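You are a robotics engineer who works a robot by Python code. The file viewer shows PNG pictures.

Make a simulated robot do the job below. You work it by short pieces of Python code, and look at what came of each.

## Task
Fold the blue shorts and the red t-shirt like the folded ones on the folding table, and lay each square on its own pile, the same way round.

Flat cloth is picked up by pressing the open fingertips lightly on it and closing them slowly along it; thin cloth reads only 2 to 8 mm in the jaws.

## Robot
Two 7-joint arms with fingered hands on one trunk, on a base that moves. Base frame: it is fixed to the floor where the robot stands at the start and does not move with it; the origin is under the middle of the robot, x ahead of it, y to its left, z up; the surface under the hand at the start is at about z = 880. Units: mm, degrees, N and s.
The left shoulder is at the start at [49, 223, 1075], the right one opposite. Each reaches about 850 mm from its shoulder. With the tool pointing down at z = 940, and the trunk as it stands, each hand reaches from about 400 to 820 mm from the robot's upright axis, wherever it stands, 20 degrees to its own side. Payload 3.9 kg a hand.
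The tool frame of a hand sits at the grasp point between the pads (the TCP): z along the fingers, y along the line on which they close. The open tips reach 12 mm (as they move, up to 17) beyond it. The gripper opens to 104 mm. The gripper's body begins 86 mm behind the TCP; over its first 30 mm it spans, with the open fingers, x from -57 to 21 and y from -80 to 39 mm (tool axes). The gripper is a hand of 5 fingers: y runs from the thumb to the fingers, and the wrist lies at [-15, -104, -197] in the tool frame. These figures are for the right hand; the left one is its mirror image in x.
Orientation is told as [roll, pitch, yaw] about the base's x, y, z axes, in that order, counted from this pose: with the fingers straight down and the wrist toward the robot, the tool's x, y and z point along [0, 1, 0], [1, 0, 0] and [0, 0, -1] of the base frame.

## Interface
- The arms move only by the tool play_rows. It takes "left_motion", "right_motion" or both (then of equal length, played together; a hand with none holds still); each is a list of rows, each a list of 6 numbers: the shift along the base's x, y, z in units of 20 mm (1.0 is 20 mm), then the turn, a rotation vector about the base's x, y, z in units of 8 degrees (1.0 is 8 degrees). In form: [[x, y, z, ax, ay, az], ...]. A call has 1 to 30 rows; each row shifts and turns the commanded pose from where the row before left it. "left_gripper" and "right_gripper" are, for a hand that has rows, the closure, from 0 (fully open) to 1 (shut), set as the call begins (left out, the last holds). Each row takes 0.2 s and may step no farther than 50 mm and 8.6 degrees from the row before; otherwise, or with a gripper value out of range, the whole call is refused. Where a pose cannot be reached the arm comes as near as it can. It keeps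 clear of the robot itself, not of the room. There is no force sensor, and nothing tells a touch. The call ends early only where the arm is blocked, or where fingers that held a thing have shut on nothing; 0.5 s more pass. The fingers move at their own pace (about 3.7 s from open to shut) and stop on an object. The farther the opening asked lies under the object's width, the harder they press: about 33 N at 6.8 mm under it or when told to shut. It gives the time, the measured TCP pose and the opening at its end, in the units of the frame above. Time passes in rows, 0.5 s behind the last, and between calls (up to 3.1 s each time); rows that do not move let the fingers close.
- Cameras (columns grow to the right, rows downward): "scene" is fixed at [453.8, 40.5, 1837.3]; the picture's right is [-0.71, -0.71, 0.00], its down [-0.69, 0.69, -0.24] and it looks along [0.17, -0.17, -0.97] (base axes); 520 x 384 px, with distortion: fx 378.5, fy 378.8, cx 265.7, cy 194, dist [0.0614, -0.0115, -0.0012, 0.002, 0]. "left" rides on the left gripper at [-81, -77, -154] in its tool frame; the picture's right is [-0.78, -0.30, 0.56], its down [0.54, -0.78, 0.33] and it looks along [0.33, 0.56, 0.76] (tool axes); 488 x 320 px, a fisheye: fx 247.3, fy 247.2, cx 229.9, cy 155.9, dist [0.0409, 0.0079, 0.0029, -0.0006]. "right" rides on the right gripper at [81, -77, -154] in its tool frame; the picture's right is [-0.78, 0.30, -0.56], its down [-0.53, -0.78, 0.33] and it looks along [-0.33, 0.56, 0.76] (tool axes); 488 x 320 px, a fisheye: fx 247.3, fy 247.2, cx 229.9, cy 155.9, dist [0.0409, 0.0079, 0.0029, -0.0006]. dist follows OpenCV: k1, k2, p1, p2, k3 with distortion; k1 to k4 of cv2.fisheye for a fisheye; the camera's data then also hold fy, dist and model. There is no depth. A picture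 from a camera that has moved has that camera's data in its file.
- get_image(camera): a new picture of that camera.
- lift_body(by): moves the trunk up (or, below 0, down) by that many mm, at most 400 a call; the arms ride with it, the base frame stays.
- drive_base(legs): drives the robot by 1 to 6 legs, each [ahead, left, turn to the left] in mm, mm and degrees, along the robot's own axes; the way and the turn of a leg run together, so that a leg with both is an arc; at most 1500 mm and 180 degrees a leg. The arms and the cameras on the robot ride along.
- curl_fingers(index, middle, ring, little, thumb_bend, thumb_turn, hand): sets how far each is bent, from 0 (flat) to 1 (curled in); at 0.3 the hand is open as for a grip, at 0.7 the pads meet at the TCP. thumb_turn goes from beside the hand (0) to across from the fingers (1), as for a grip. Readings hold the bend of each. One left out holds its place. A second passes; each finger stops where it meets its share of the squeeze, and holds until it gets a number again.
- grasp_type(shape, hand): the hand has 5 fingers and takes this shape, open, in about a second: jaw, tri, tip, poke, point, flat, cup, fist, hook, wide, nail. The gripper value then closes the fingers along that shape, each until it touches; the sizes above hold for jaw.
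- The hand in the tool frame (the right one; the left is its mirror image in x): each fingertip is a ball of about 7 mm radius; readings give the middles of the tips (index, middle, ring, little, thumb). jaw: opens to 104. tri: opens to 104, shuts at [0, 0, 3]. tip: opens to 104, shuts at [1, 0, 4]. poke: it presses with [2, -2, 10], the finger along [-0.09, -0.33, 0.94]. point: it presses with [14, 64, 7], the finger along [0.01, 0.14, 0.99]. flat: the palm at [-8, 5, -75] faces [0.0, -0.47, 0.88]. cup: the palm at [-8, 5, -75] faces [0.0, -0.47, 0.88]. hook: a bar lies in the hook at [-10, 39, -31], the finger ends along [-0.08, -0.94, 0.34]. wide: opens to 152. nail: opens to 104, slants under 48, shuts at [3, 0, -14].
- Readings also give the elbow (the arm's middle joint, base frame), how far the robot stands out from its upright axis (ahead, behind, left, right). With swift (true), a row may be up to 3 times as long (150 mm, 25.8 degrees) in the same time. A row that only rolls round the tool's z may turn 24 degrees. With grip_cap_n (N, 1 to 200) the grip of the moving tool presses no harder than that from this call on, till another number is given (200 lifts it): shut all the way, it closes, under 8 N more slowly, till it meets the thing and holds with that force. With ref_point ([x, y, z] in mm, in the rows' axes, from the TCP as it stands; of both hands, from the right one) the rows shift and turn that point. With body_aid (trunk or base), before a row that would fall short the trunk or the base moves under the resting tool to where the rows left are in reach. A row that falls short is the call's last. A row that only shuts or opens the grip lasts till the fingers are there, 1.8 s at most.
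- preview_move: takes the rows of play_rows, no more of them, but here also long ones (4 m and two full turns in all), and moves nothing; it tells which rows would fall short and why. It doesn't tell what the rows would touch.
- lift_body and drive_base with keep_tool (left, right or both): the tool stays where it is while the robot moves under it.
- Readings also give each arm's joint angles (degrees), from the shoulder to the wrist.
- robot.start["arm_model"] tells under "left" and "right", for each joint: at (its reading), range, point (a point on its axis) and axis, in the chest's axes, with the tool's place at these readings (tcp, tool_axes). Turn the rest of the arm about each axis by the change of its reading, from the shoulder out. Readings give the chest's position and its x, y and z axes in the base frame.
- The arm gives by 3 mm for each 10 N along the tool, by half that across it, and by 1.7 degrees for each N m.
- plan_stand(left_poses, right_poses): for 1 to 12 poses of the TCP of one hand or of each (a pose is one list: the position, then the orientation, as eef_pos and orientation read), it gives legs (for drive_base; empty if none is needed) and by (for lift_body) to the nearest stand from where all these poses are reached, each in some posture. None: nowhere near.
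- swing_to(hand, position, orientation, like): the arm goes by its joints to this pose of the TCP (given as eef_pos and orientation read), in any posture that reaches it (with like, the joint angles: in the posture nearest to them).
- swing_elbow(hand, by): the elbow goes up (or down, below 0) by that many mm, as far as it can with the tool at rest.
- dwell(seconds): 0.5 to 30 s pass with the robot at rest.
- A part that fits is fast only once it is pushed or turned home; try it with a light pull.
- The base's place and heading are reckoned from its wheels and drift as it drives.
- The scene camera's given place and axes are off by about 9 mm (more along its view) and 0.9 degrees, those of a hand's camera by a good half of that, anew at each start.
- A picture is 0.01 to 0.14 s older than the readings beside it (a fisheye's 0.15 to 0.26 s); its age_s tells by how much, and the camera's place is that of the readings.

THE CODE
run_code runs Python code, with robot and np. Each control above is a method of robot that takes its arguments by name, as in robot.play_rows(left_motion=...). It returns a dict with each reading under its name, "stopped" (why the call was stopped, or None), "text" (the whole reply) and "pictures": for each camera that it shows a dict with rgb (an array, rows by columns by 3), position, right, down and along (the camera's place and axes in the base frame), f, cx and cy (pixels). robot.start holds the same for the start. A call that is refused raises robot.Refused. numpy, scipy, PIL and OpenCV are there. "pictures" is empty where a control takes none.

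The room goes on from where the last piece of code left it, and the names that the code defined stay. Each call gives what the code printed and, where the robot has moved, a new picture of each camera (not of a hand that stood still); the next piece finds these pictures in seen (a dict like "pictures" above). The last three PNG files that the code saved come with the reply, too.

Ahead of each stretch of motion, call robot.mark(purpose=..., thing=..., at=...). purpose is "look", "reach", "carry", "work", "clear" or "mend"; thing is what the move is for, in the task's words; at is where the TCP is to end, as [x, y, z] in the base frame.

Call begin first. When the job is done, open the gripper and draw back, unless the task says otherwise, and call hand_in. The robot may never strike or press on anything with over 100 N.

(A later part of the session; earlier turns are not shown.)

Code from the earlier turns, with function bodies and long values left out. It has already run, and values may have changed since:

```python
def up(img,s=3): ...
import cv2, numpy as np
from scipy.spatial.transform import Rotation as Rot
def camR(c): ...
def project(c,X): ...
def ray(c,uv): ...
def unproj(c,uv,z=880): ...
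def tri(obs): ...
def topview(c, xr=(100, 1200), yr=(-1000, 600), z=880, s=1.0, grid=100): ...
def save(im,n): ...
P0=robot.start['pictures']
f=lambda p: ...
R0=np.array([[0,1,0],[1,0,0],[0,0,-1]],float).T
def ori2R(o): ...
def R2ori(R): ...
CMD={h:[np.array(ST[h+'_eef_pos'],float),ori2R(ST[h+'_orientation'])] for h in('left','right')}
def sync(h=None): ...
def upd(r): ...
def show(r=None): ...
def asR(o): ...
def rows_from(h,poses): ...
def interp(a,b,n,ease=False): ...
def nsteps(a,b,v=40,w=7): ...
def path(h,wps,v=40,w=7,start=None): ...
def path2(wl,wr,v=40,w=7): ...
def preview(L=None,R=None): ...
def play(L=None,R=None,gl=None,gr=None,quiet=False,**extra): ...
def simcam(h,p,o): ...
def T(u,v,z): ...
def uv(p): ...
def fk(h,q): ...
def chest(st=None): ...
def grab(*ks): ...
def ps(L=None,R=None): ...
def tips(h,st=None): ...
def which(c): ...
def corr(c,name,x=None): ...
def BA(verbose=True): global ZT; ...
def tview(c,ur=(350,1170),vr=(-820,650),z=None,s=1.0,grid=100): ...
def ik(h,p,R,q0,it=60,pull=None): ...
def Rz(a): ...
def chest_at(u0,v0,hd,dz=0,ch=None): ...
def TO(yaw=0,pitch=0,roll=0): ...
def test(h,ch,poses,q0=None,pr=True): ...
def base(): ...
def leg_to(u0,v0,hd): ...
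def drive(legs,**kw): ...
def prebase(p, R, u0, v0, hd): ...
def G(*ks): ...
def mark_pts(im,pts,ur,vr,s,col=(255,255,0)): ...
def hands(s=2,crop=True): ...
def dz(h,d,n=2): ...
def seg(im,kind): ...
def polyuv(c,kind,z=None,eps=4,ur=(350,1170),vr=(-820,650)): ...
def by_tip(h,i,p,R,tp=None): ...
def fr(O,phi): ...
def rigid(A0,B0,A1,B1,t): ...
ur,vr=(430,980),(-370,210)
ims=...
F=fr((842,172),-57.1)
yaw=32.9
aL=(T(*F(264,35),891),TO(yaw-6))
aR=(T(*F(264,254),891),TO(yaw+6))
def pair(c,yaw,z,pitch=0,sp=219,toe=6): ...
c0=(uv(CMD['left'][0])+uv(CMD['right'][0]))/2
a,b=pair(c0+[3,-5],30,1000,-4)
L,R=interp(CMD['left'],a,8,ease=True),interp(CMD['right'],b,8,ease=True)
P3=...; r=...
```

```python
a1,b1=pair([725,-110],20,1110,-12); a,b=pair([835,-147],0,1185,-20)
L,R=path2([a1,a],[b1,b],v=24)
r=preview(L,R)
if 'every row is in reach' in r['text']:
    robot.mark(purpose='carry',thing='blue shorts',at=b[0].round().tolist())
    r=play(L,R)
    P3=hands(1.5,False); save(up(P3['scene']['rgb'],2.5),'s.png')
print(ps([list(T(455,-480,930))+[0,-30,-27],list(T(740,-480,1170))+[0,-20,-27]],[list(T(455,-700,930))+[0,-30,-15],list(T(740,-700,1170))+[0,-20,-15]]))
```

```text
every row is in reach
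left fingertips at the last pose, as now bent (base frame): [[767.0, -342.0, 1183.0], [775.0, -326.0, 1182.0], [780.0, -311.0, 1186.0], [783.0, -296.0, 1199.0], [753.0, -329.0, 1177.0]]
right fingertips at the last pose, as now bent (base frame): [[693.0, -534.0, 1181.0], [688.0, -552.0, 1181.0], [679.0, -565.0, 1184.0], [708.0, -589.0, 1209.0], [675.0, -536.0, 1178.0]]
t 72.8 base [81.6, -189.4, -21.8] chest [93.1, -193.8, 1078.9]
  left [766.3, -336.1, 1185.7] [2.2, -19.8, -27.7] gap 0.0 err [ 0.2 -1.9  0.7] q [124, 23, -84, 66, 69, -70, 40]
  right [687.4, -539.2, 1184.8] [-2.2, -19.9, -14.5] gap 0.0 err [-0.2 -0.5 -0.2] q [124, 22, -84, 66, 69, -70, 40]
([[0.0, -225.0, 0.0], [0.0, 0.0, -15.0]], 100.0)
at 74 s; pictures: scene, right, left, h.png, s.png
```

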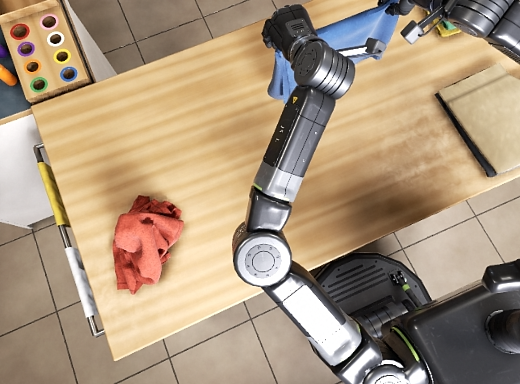

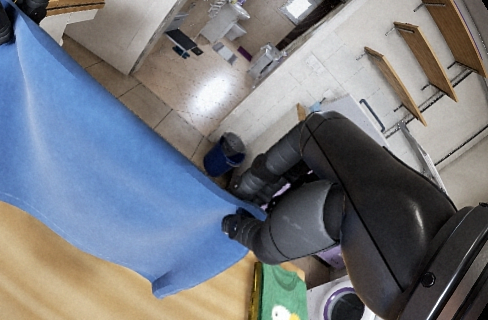

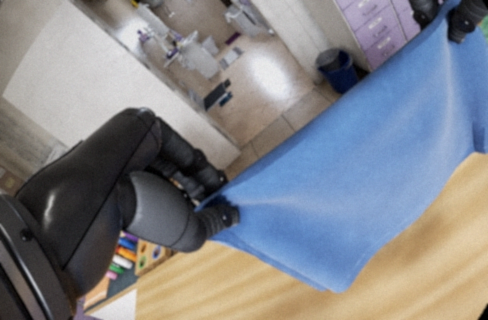

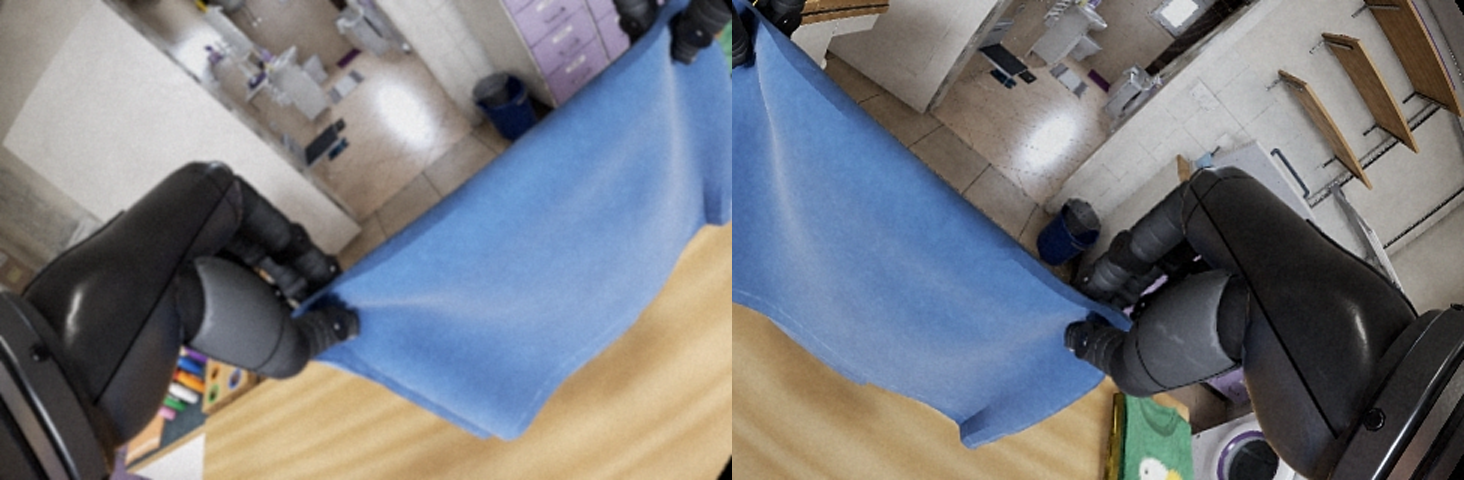

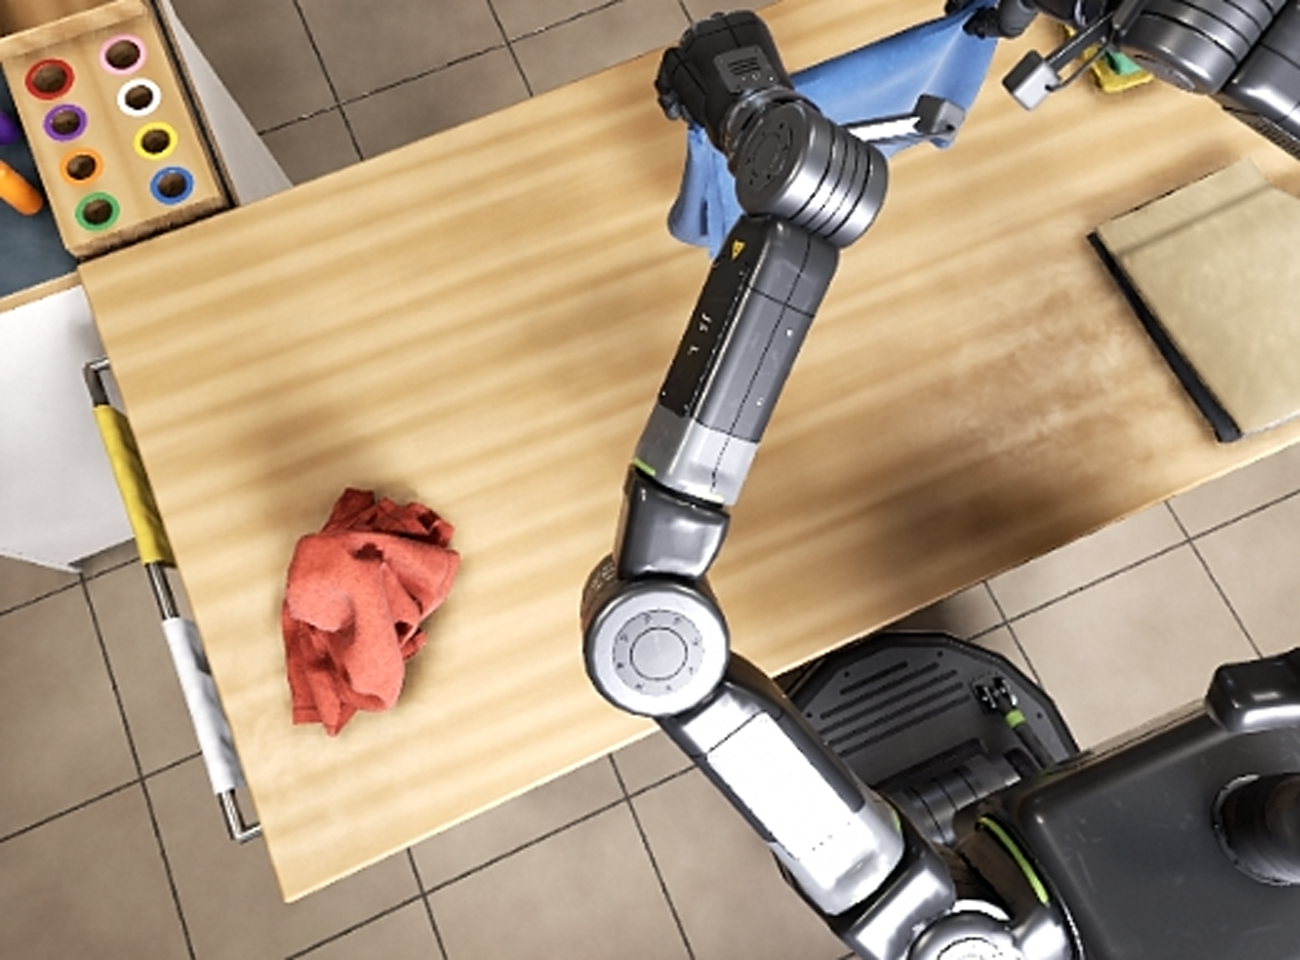

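```python
robot.mark(purpose='carry',thing='blue shorts',at=T(716,-700,1185).round().tolist())
r=drive([leg_to(28,-590,0)])
P4=hands(1.5,False); save(up(P4['scene']['rgb'],2.5),'s.png')
ur,vr=(380,1160),(-820,-340)
save(np.hstack([tview(P4[k],ur,vr,z=900,s=1.0,grid=50) for k in('scene','left','right')]),'t.png')
```

```text
t 77.7 base [-184.4, -576.4, -20.4] chest [-172.5, -578.1, 1079.0]
  left [503.3, -707.9, 1186.0] [2.3, -20.0, -26.5] gap 0.0 err [0. 0. 0.] q [124, 23, -84, 66, 68, -70, 40]
  right [428.4, -912.9, 1184.4] [-2.2, -19.9, -13.4] gap 0.0 err [0. 0. 0.] q [124, 22, -84, 66, 69, -70, 40]
  stand uv [  34.4 -604.2] 0.6
at 78 s; pictures: scene, right, left, h.png, s.png, t.png
```

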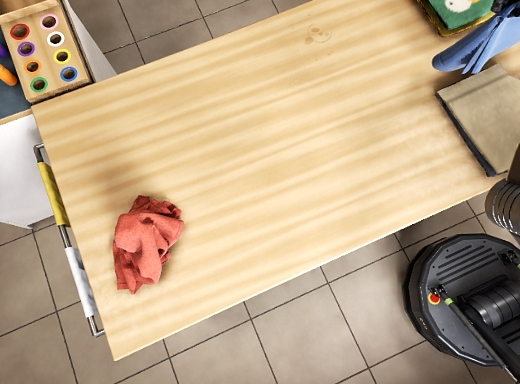

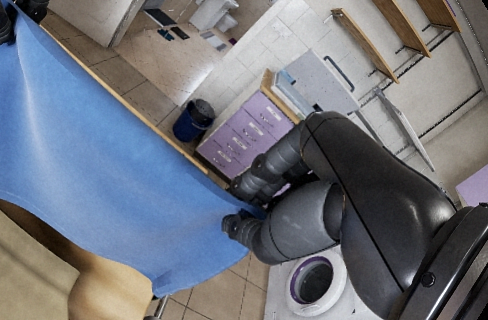

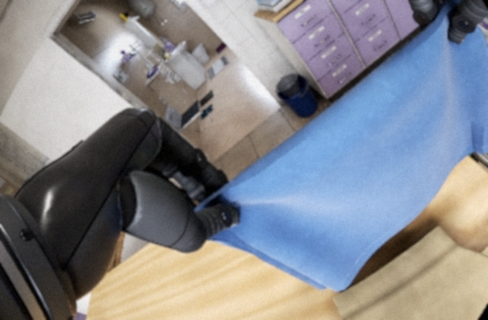

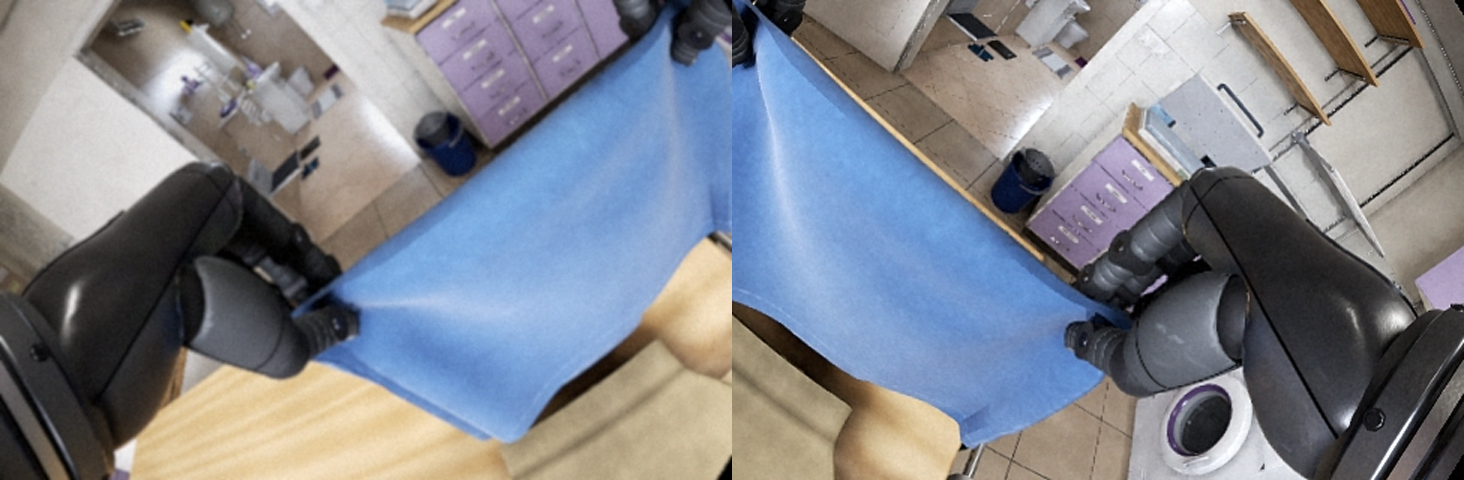

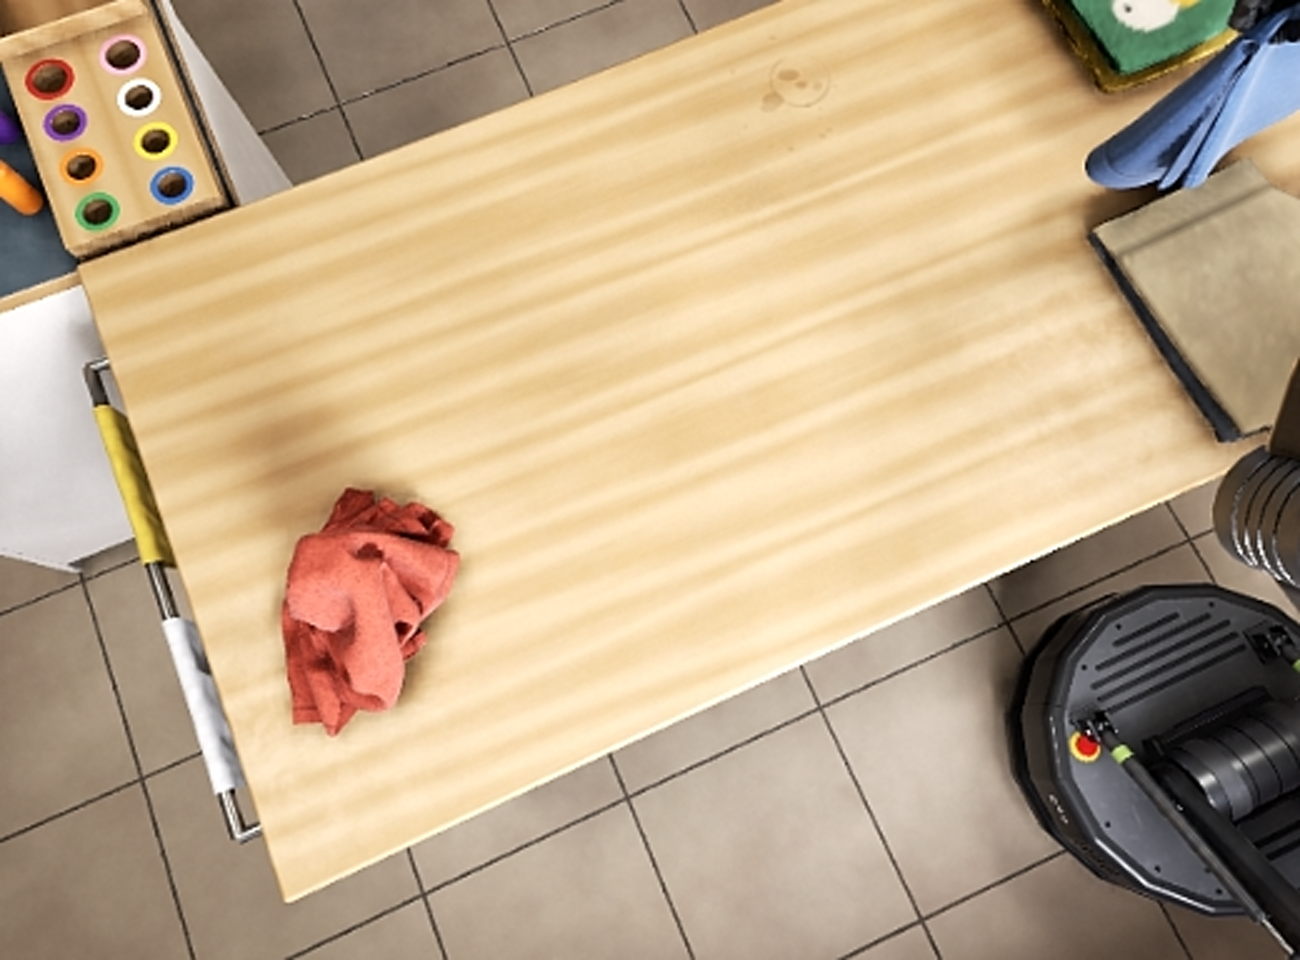

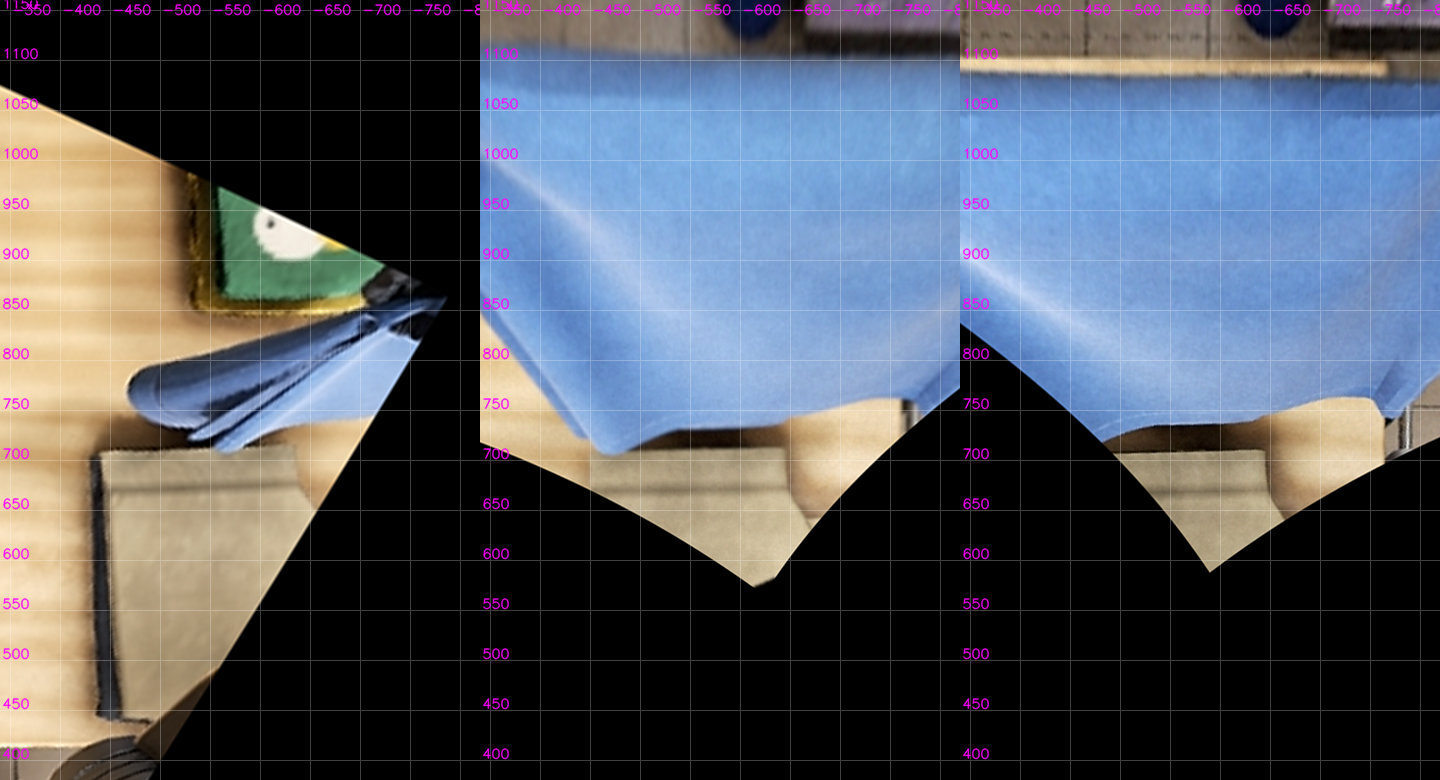

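```python
def poly(pts,step):
    pts=np.array(pts,float); from scipy.interpolate import PchipInterpolator
    d=np.r_[0,np.cumsum(np.linalg.norm(np.diff(pts[:,:3],axis=0),axis=1))]; n=max(1,int(np.ceil(d[-1]/step)))
    return PchipInterpolator(d,pts)(np.linspace(0,d[-1],n+1))[1:]
c0=(uv(CMD['left'][0])+uv(CMD['right'][0]))/2; print(c0)
way=[[c0[0],c0[1],1185,-20],[765,-595,1172,-22],[788,-594,1150,-24]]
way2=[[788,-594,1150,-24],[748,-595,1120,-24],[680,-596,1088,-24],[610,-598,1050,-27],[540,-600,995,-30]]
W=np.vstack([poly(way,20),poly(way2,20)])
prs=[pair(w[:2],1.3,w[2],w[3],sp=221) for w in W]; L=[p[0] for p in prs]; R=[p[1] for p in prs]
r=preview(L,R)
if 'every row is in reach' in r['text']:
    robot.mark(purpose='carry',thing='blue shorts',at=T(460,-711,922).round().tolist())
    r=play(L,R)
    P4=hands(1.5,False); save(up(np.ascontiguousarray(P4['scene']['rgb'][0:220,340:520]),5),'s.png')
```

```text
[ 725.329828   -589.62786834]
every row is in reach
left fingertips at the last pose, as now bent (base frame): [[329.0, -656.0, 992.0], [335.0, -639.0, 992.0], [338.0, -623.0, 995.0], [340.0, -608.0, 1008.0], [315.0, -645.0, 985.0]]
right fingertips at the last pose, as now bent (base frame): [[258.0, -851.0, 993.0], [255.0, -870.0, 992.0], [245.0, -883.0, 995.0], [269.0, -904.0, 1026.0], [241.0, -855.0, 986.0]]
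t 83.8 base [-184.4, -576.5, -20.4] chest [-173.9, -577.2, 1080.0]
  left [326.4, -650.1, 995.2] [3.3, -29.5, -26.8] gap 0.0 err [ 0.  -0.5  0.2] q [111, 43, -94, 134, 33, -85, 88]
  right [251.3, -856.6, 995.4] [-3.4, -29.9, -13.0] gap 0.0 err [-0.6  1.1  0.4] q [110, 45, -94, 134, 32, -83, 86]
at 84 s; pictures: scene, right, left, h.png, s.png
```

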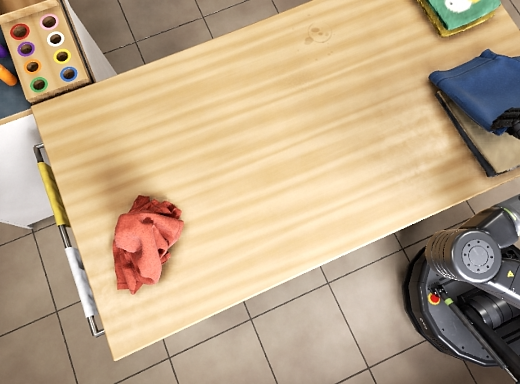

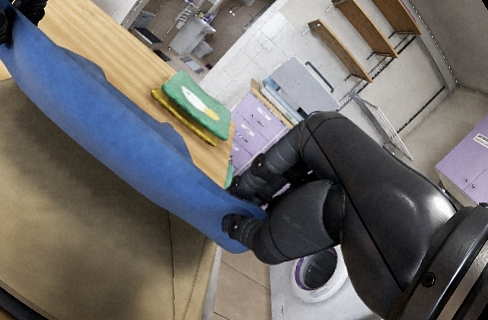

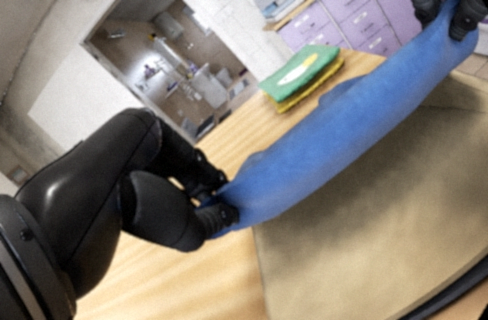

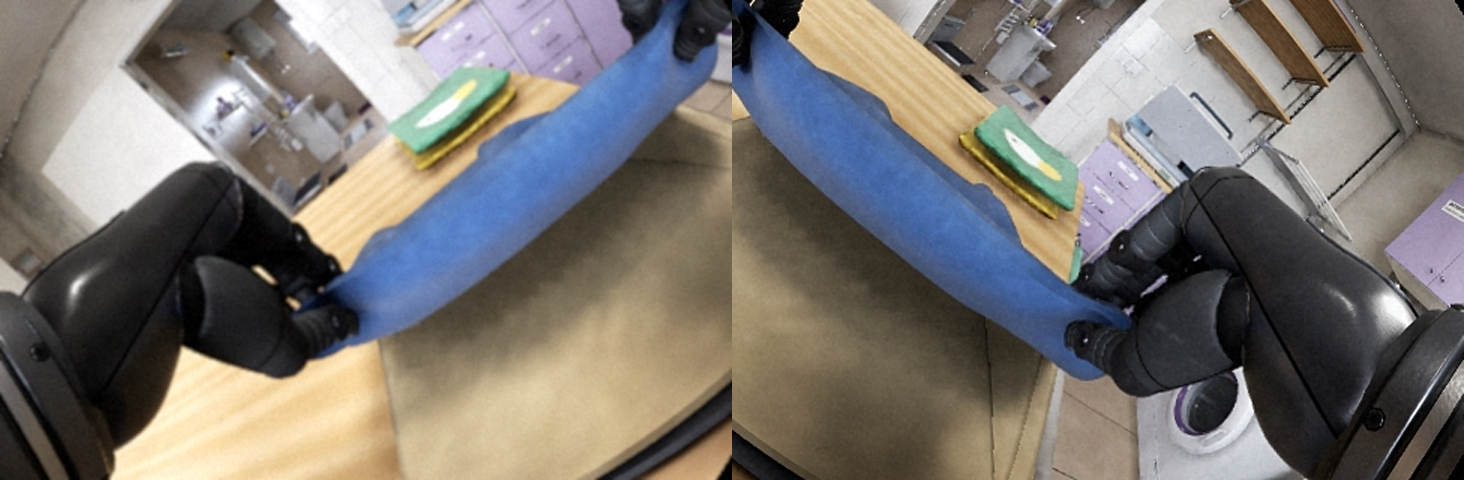

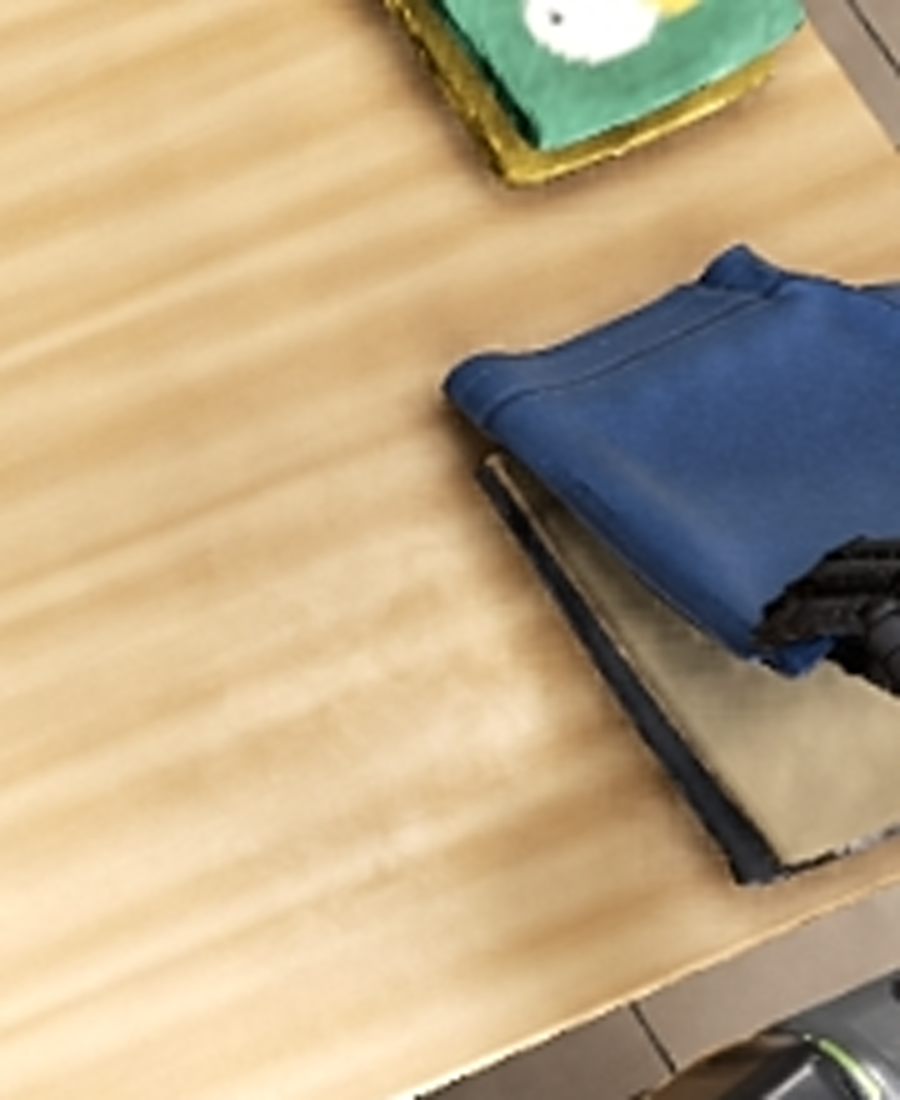

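```python
ur,vr=(380,820),(-800,-380)
save(np.hstack([tview(P4[k],ur,vr,z=900,s=1.2,grid=50) for k in('scene','left','right')]),'t.png')
ur,vr=(380,700),(-800,-400)
ims=[]
for z in (892,900,908):
    a=tview(P4['left'],ur,vr,z=z,s=1.25,grid=50); b=tview(P4['right'],ur,vr,z=z,s=1.25,grid=50)
    ims.append(cv2.addWeighted(a,0.5,b,0.5,0))
save(np.hstack(ims),'t2.png')
for pit in(-10,-18):
    W=poly([[540,-600,995,-30],[490,-601,947,(pit-30)/2-3],[460,-602,921,pit]],14)
    prs=[pair(w[:2],1.3,w[2],w[3],sp=221) for w in W]; preview([p[0] for p in prs],[p[1] for p in prs])
```

```text
every row is in reach
left fingertips at the last pose, as now bent (base frame): [[253.0, -630.0, 917.0], [258.0, -612.0, 916.0], [263.0, -597.0, 920.0], [269.0, -583.0, 934.0], [238.0, -618.0, 915.0]]
right fingertips at the last pose, as now bent (base frame): [[183.0, -824.0, 917.0], [178.0, -843.0, 916.0], [169.0, -856.0, 920.0], [201.0, -880.0, 940.0], [163.0, -828.0, 917.0]]
every row is in reach
left fingertips at the last pose, as now bent (base frame): [[253.0, -631.0, 917.0], [259.0, -612.0, 917.0], [263.0, -597.0, 921.0], [267.0, -582.0, 934.0], [239.0, -618.0, 914.0]]
right fingertips at the last pose, as now bent (base frame): [[183.0, -825.0, 917.0], [179.0, -843.0, 917.0], [169.0, -856.0, 921.0], [199.0, -879.0, 945.0], [164.0, -828.0, 915.0]]
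at 84 s; pictures: scene, t.png, t2.png
```

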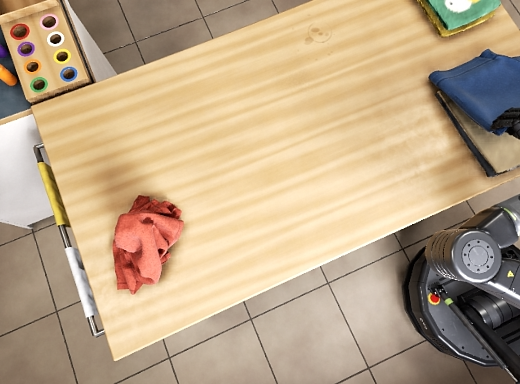

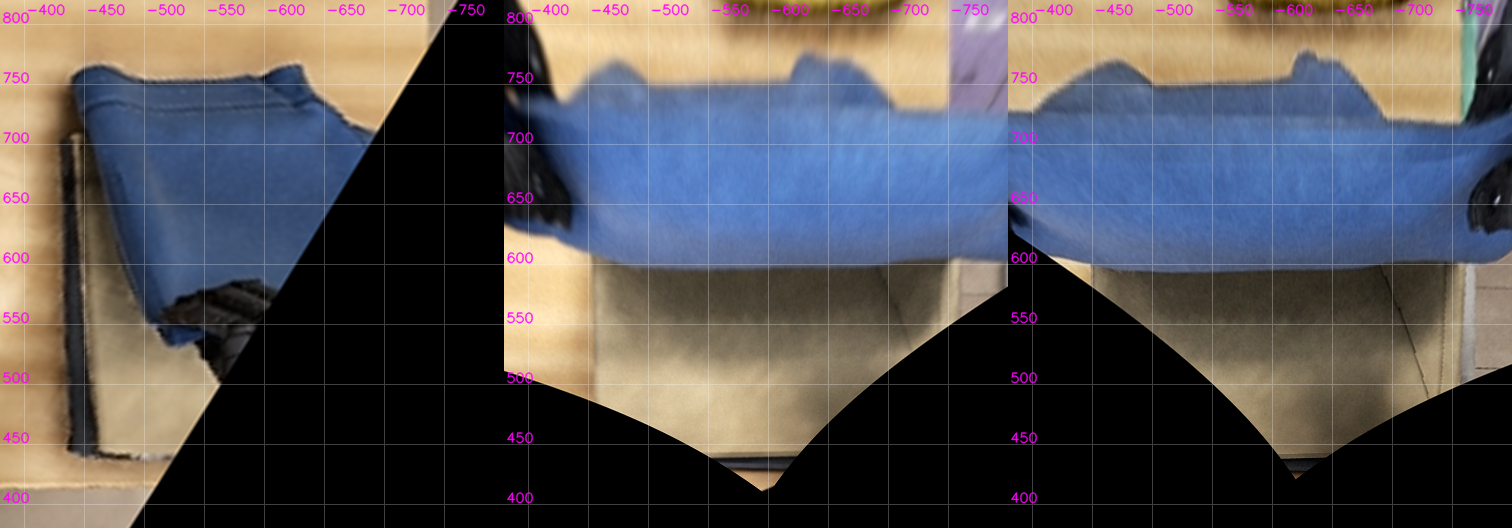

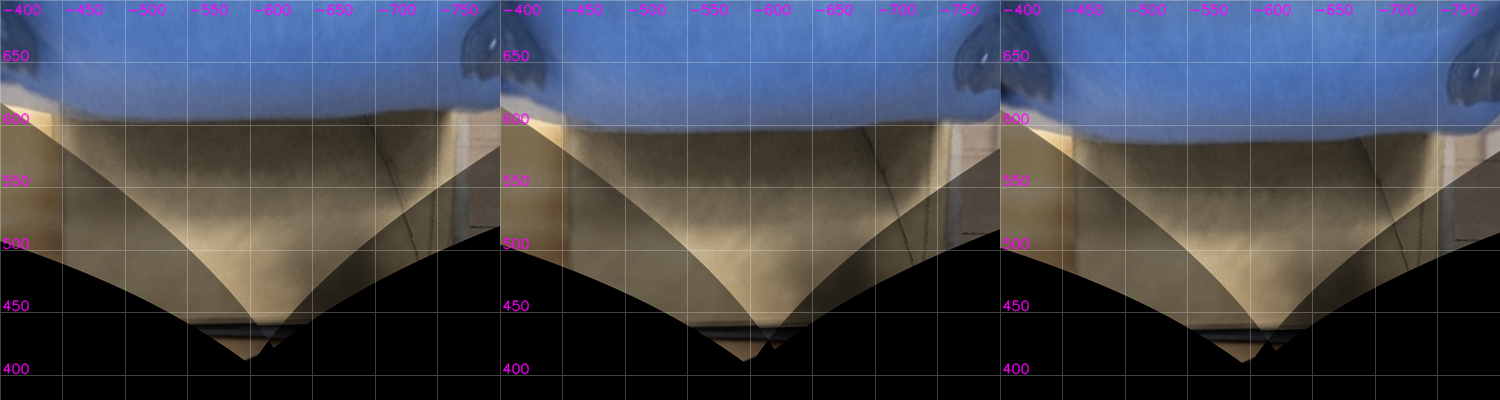

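```python
W=poly([[540,-600,995,-30],[490,-602,947,-24],[462,-603,922,-16]],13)
prs=[pair(w[:2],1.3,w[2],w[3],sp=221) for w in W]; L=[p[0] for p in prs]; R=[p[1] for p in prs]
r=play(L,R)
P4=hands(1.5,False)
ur,vr=(380,820),(-800,-380)
save(np.hstack([tview(P4[k],ur,vr,z=910,s=1.2,grid=50) for k in('scene','left','right')]),'t.png')
```

```text
t 86.3 base [-184.2, -576.6, -20.4] chest [-174.2, -577.4, 1079.2]
  left [255.8, -626.2, 931.3] [1.6, -17.3, -25.8] gap 0.0 err [ 3.3 -1.7  9.3] q [106, 43, -95, 142, 41, -92, 95]
  right [180.7, -832.3, 929.8] [-1.6, -17.5, -13.9] gap 0.0 err [2.7 0.2 7.8] q [106, 46, -94, 143, 40, -89, 92]
at 87 s; pictures: scene, right, left, h.png, t.png
```

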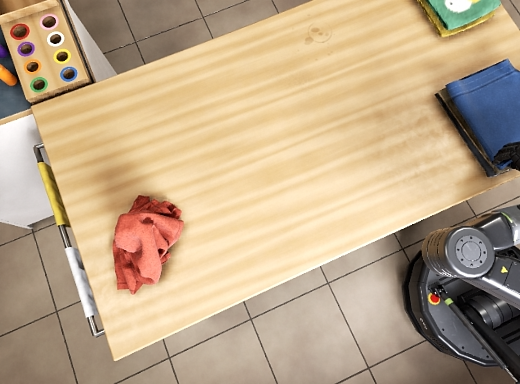

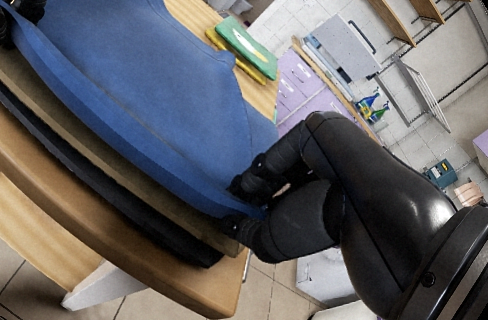

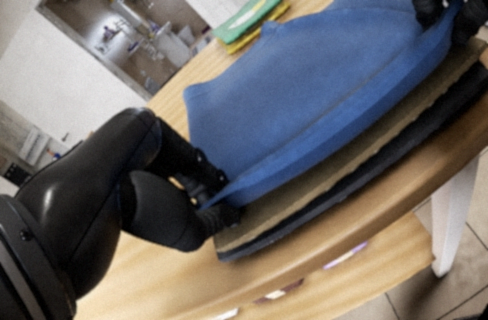

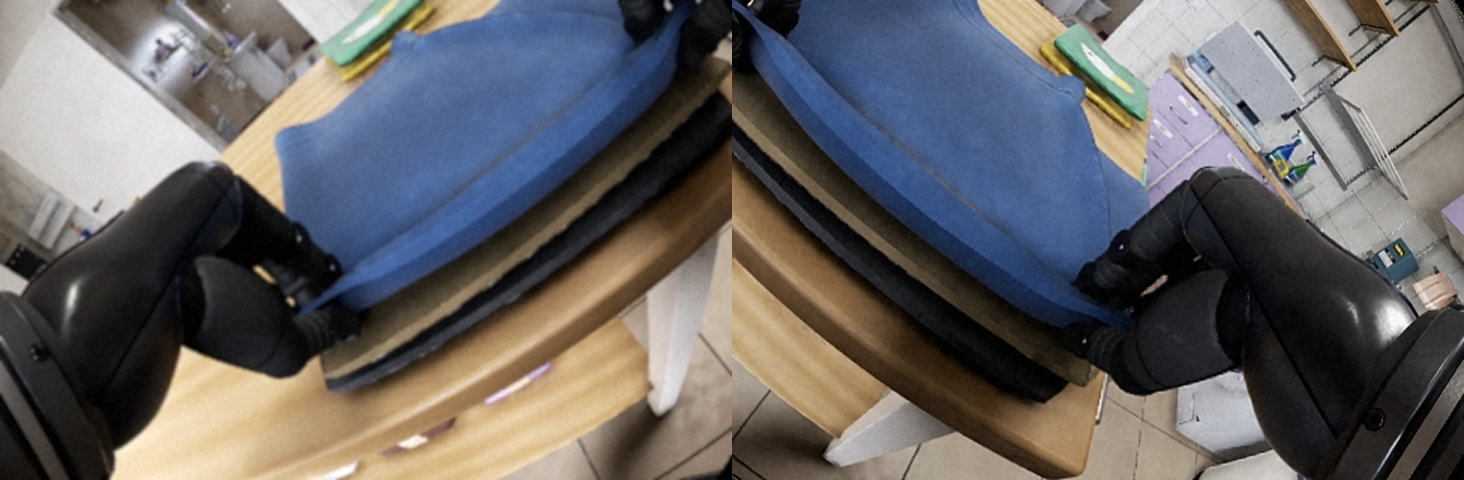

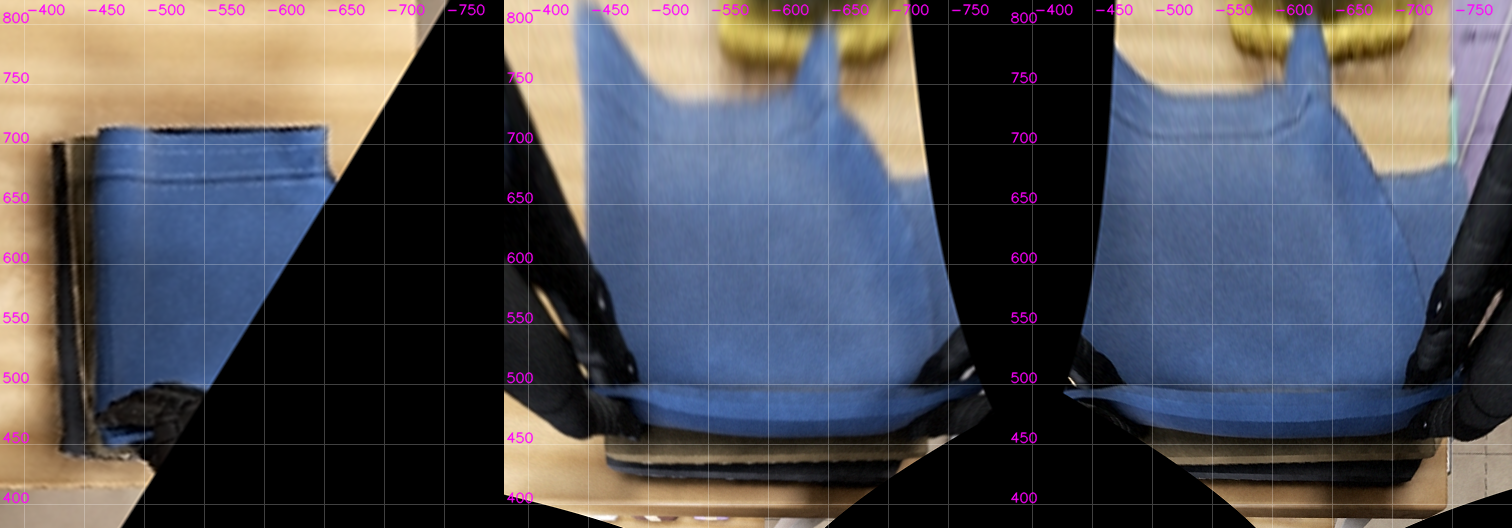

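```python
a,b=pair([462,-599],1.3,935,-16,sp=221)
r=play(interp(CMD['left'],a,3),interp(CMD['right'],b,3))
a,b=pair([460,-599],1.3,946,-14,sp=221)
robot.mark(purpose='clear',thing='blue shorts',at=T(500,-710,1060).round().tolist())
r=play(interp(CMD['left'],a,7),interp(CMD['right'],b,7),gl=0.45,gr=0.45)
P4=G(); save(np.hstack([up(P4['left']['rgb'],1.5),up(P4['right']['rgb'],1.5)]),'h0.png')
a1,b1=pair([470,-599],1.3,990,-10,sp=240); a,b=pair([520,-599],0,1060,0,sp=300,toe=0)
L,R=path2([a1+(15,),a+(28,)],[b1,b])
r=preview(L,R)
if 'every row is in reach' in r['text']: r=play(L,R)
P5=hands(1.5,False)
ur,vr=(380,820),(-800,-380)
save(np.hstack([tview(P5[k],ur,vr,z=918,s=1.2,grid=50) for k in('scene','left','right')]),'t.png')
```

```text
t 88.0 base [-184.6, -576.5, -20.4] chest [-173.9, -577.5, 1078.8]
  left [254.1, -621.8, 936.6] [1.5, -16.2, -25.9] gap 0.0 err [ 0.2 -1.1  1.6] q [107, 44, -93, 142, 44, -92, 94]
  right [179.4, -828.6, 936.3] [-1.8, -16.5, -13.7] gap 0.0 err [-0.   0.2  1.3] q [108, 45, -94, 142, 43, -89, 92]
t 90.2 base [-184.4, -576.5, -20.4] chest [-174.0, -577.2, 1079.0]
  left [252.0, -619.8, 946.1] [1.7, -14.1, -25.9] gap 57.4 err [-0.   0.2  0.1] q [110, 44, -92, 141, 49, -91, 92]
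  right [177.5, -828.3, 946.6] [-1.5, -14.4, -13.6] gap 57.4 err [-0.  -0.2  0.6] q [110, 46, -92, 141, 48, -89, 90]
every row is in reach
left fingertips at the last pose, as now bent (base frame): [[355.0, -623.0, 1057.0], [362.0, -607.0, 1056.0], [367.0, -592.0, 1060.0], [375.0, -578.0, 1072.0], [290.0, -591.0, 1057.0]]
right fingertips at the last pose, as now bent (base frame): [[252.0, -892.0, 1056.0], [246.0, -908.0, 1057.0], [240.0, -924.0, 1060.0], [234.0, -936.0, 1070.0], [183.0, -872.0, 1057.0]]
t 92.9 base [-184.4, -576.5, -20.4] chest [-173.0, -577.5, 1076.8]
  left [323.5, -604.5, 1059.3] [0.0, 0.0, -21.3] gap 57.4 err [-1.1  1.  -0.7] q [121, 44, -82, 113, 80, -92, 67]
  right [216.8, -884.8, 1059.4] [0.0, -0.1, -20.9] gap 57.4 err [-0.2  0.8 -0.6] q [122, 44, -83, 113, 80, -92, 68]
at 93 s; pictures: scene, right, left, h0.png, h.png, t.png
```

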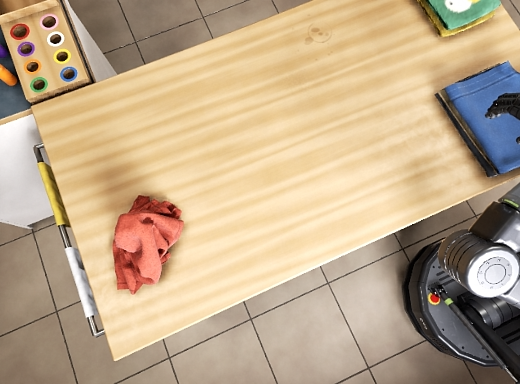

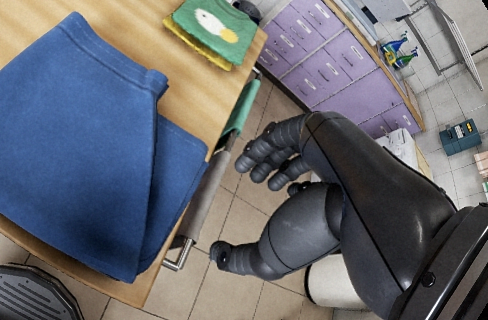

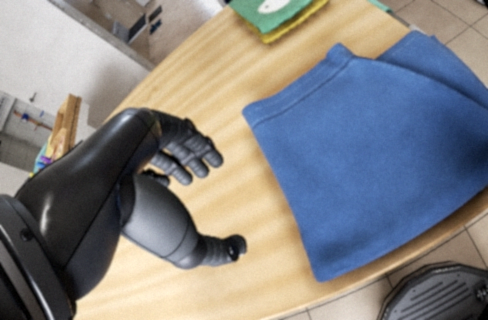

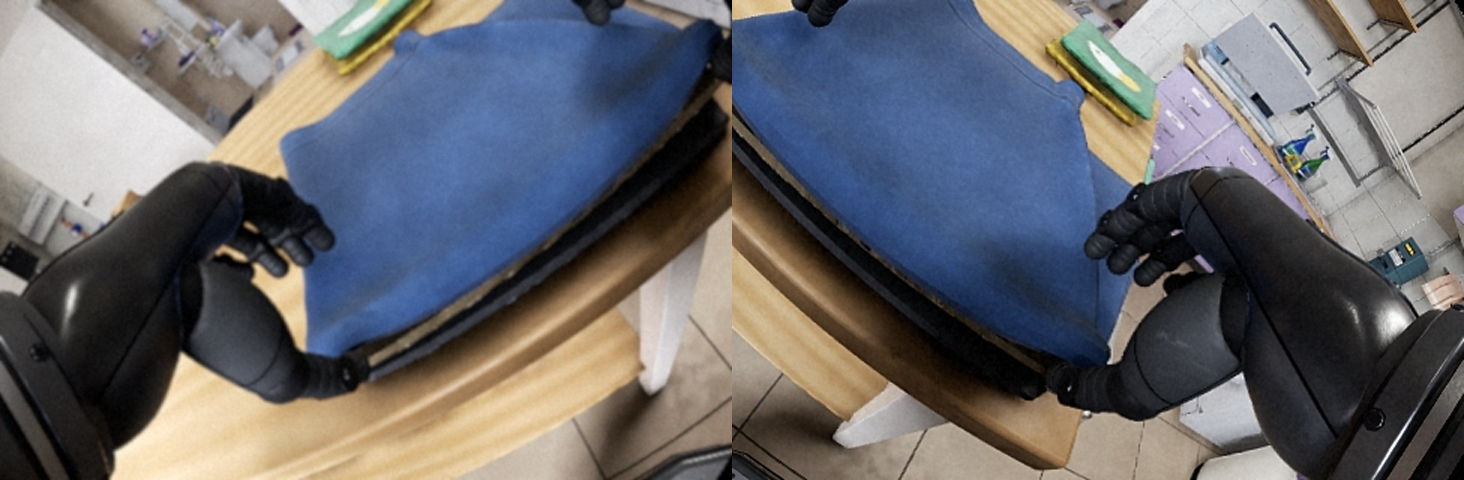

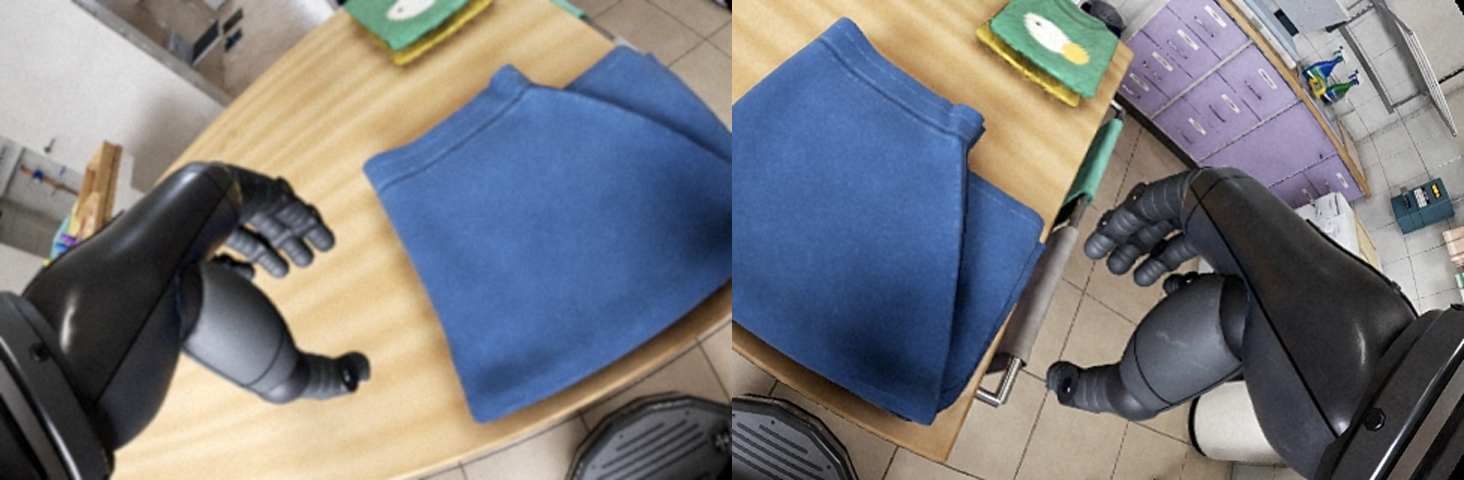

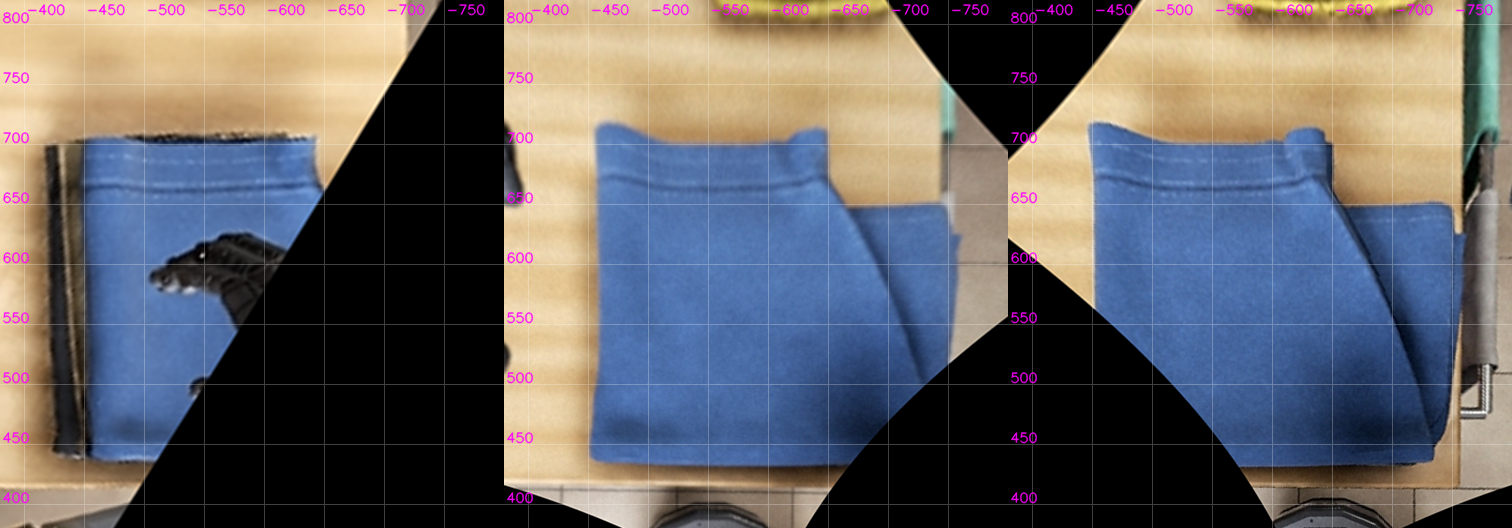

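```python
save(tview(corr(P0['left'],'left'),(-200,1800),(0,2000),z=0,s=0.45,grid=200),'tf.png')
acc=np.mean([robot.get_image(camera='scene')['pictures']['scene']['rgb'].astype(float) for _ in range(6)],0).astype(np.uint8)
save(up(np.ascontiguousarray(acc[180:310,95:205]),8),'s.png')
a=up(np.ascontiguousarray(P5['right']['rgb'][0:90,150:280]),6); b=up(np.ascontiguousarray(P4['right']['rgb'][0:90,185:315]),6)
save(np.hstack([a,b]),'r.png')
```

```text
at 93 s; pictures: tf.png, s.png, r.png
```

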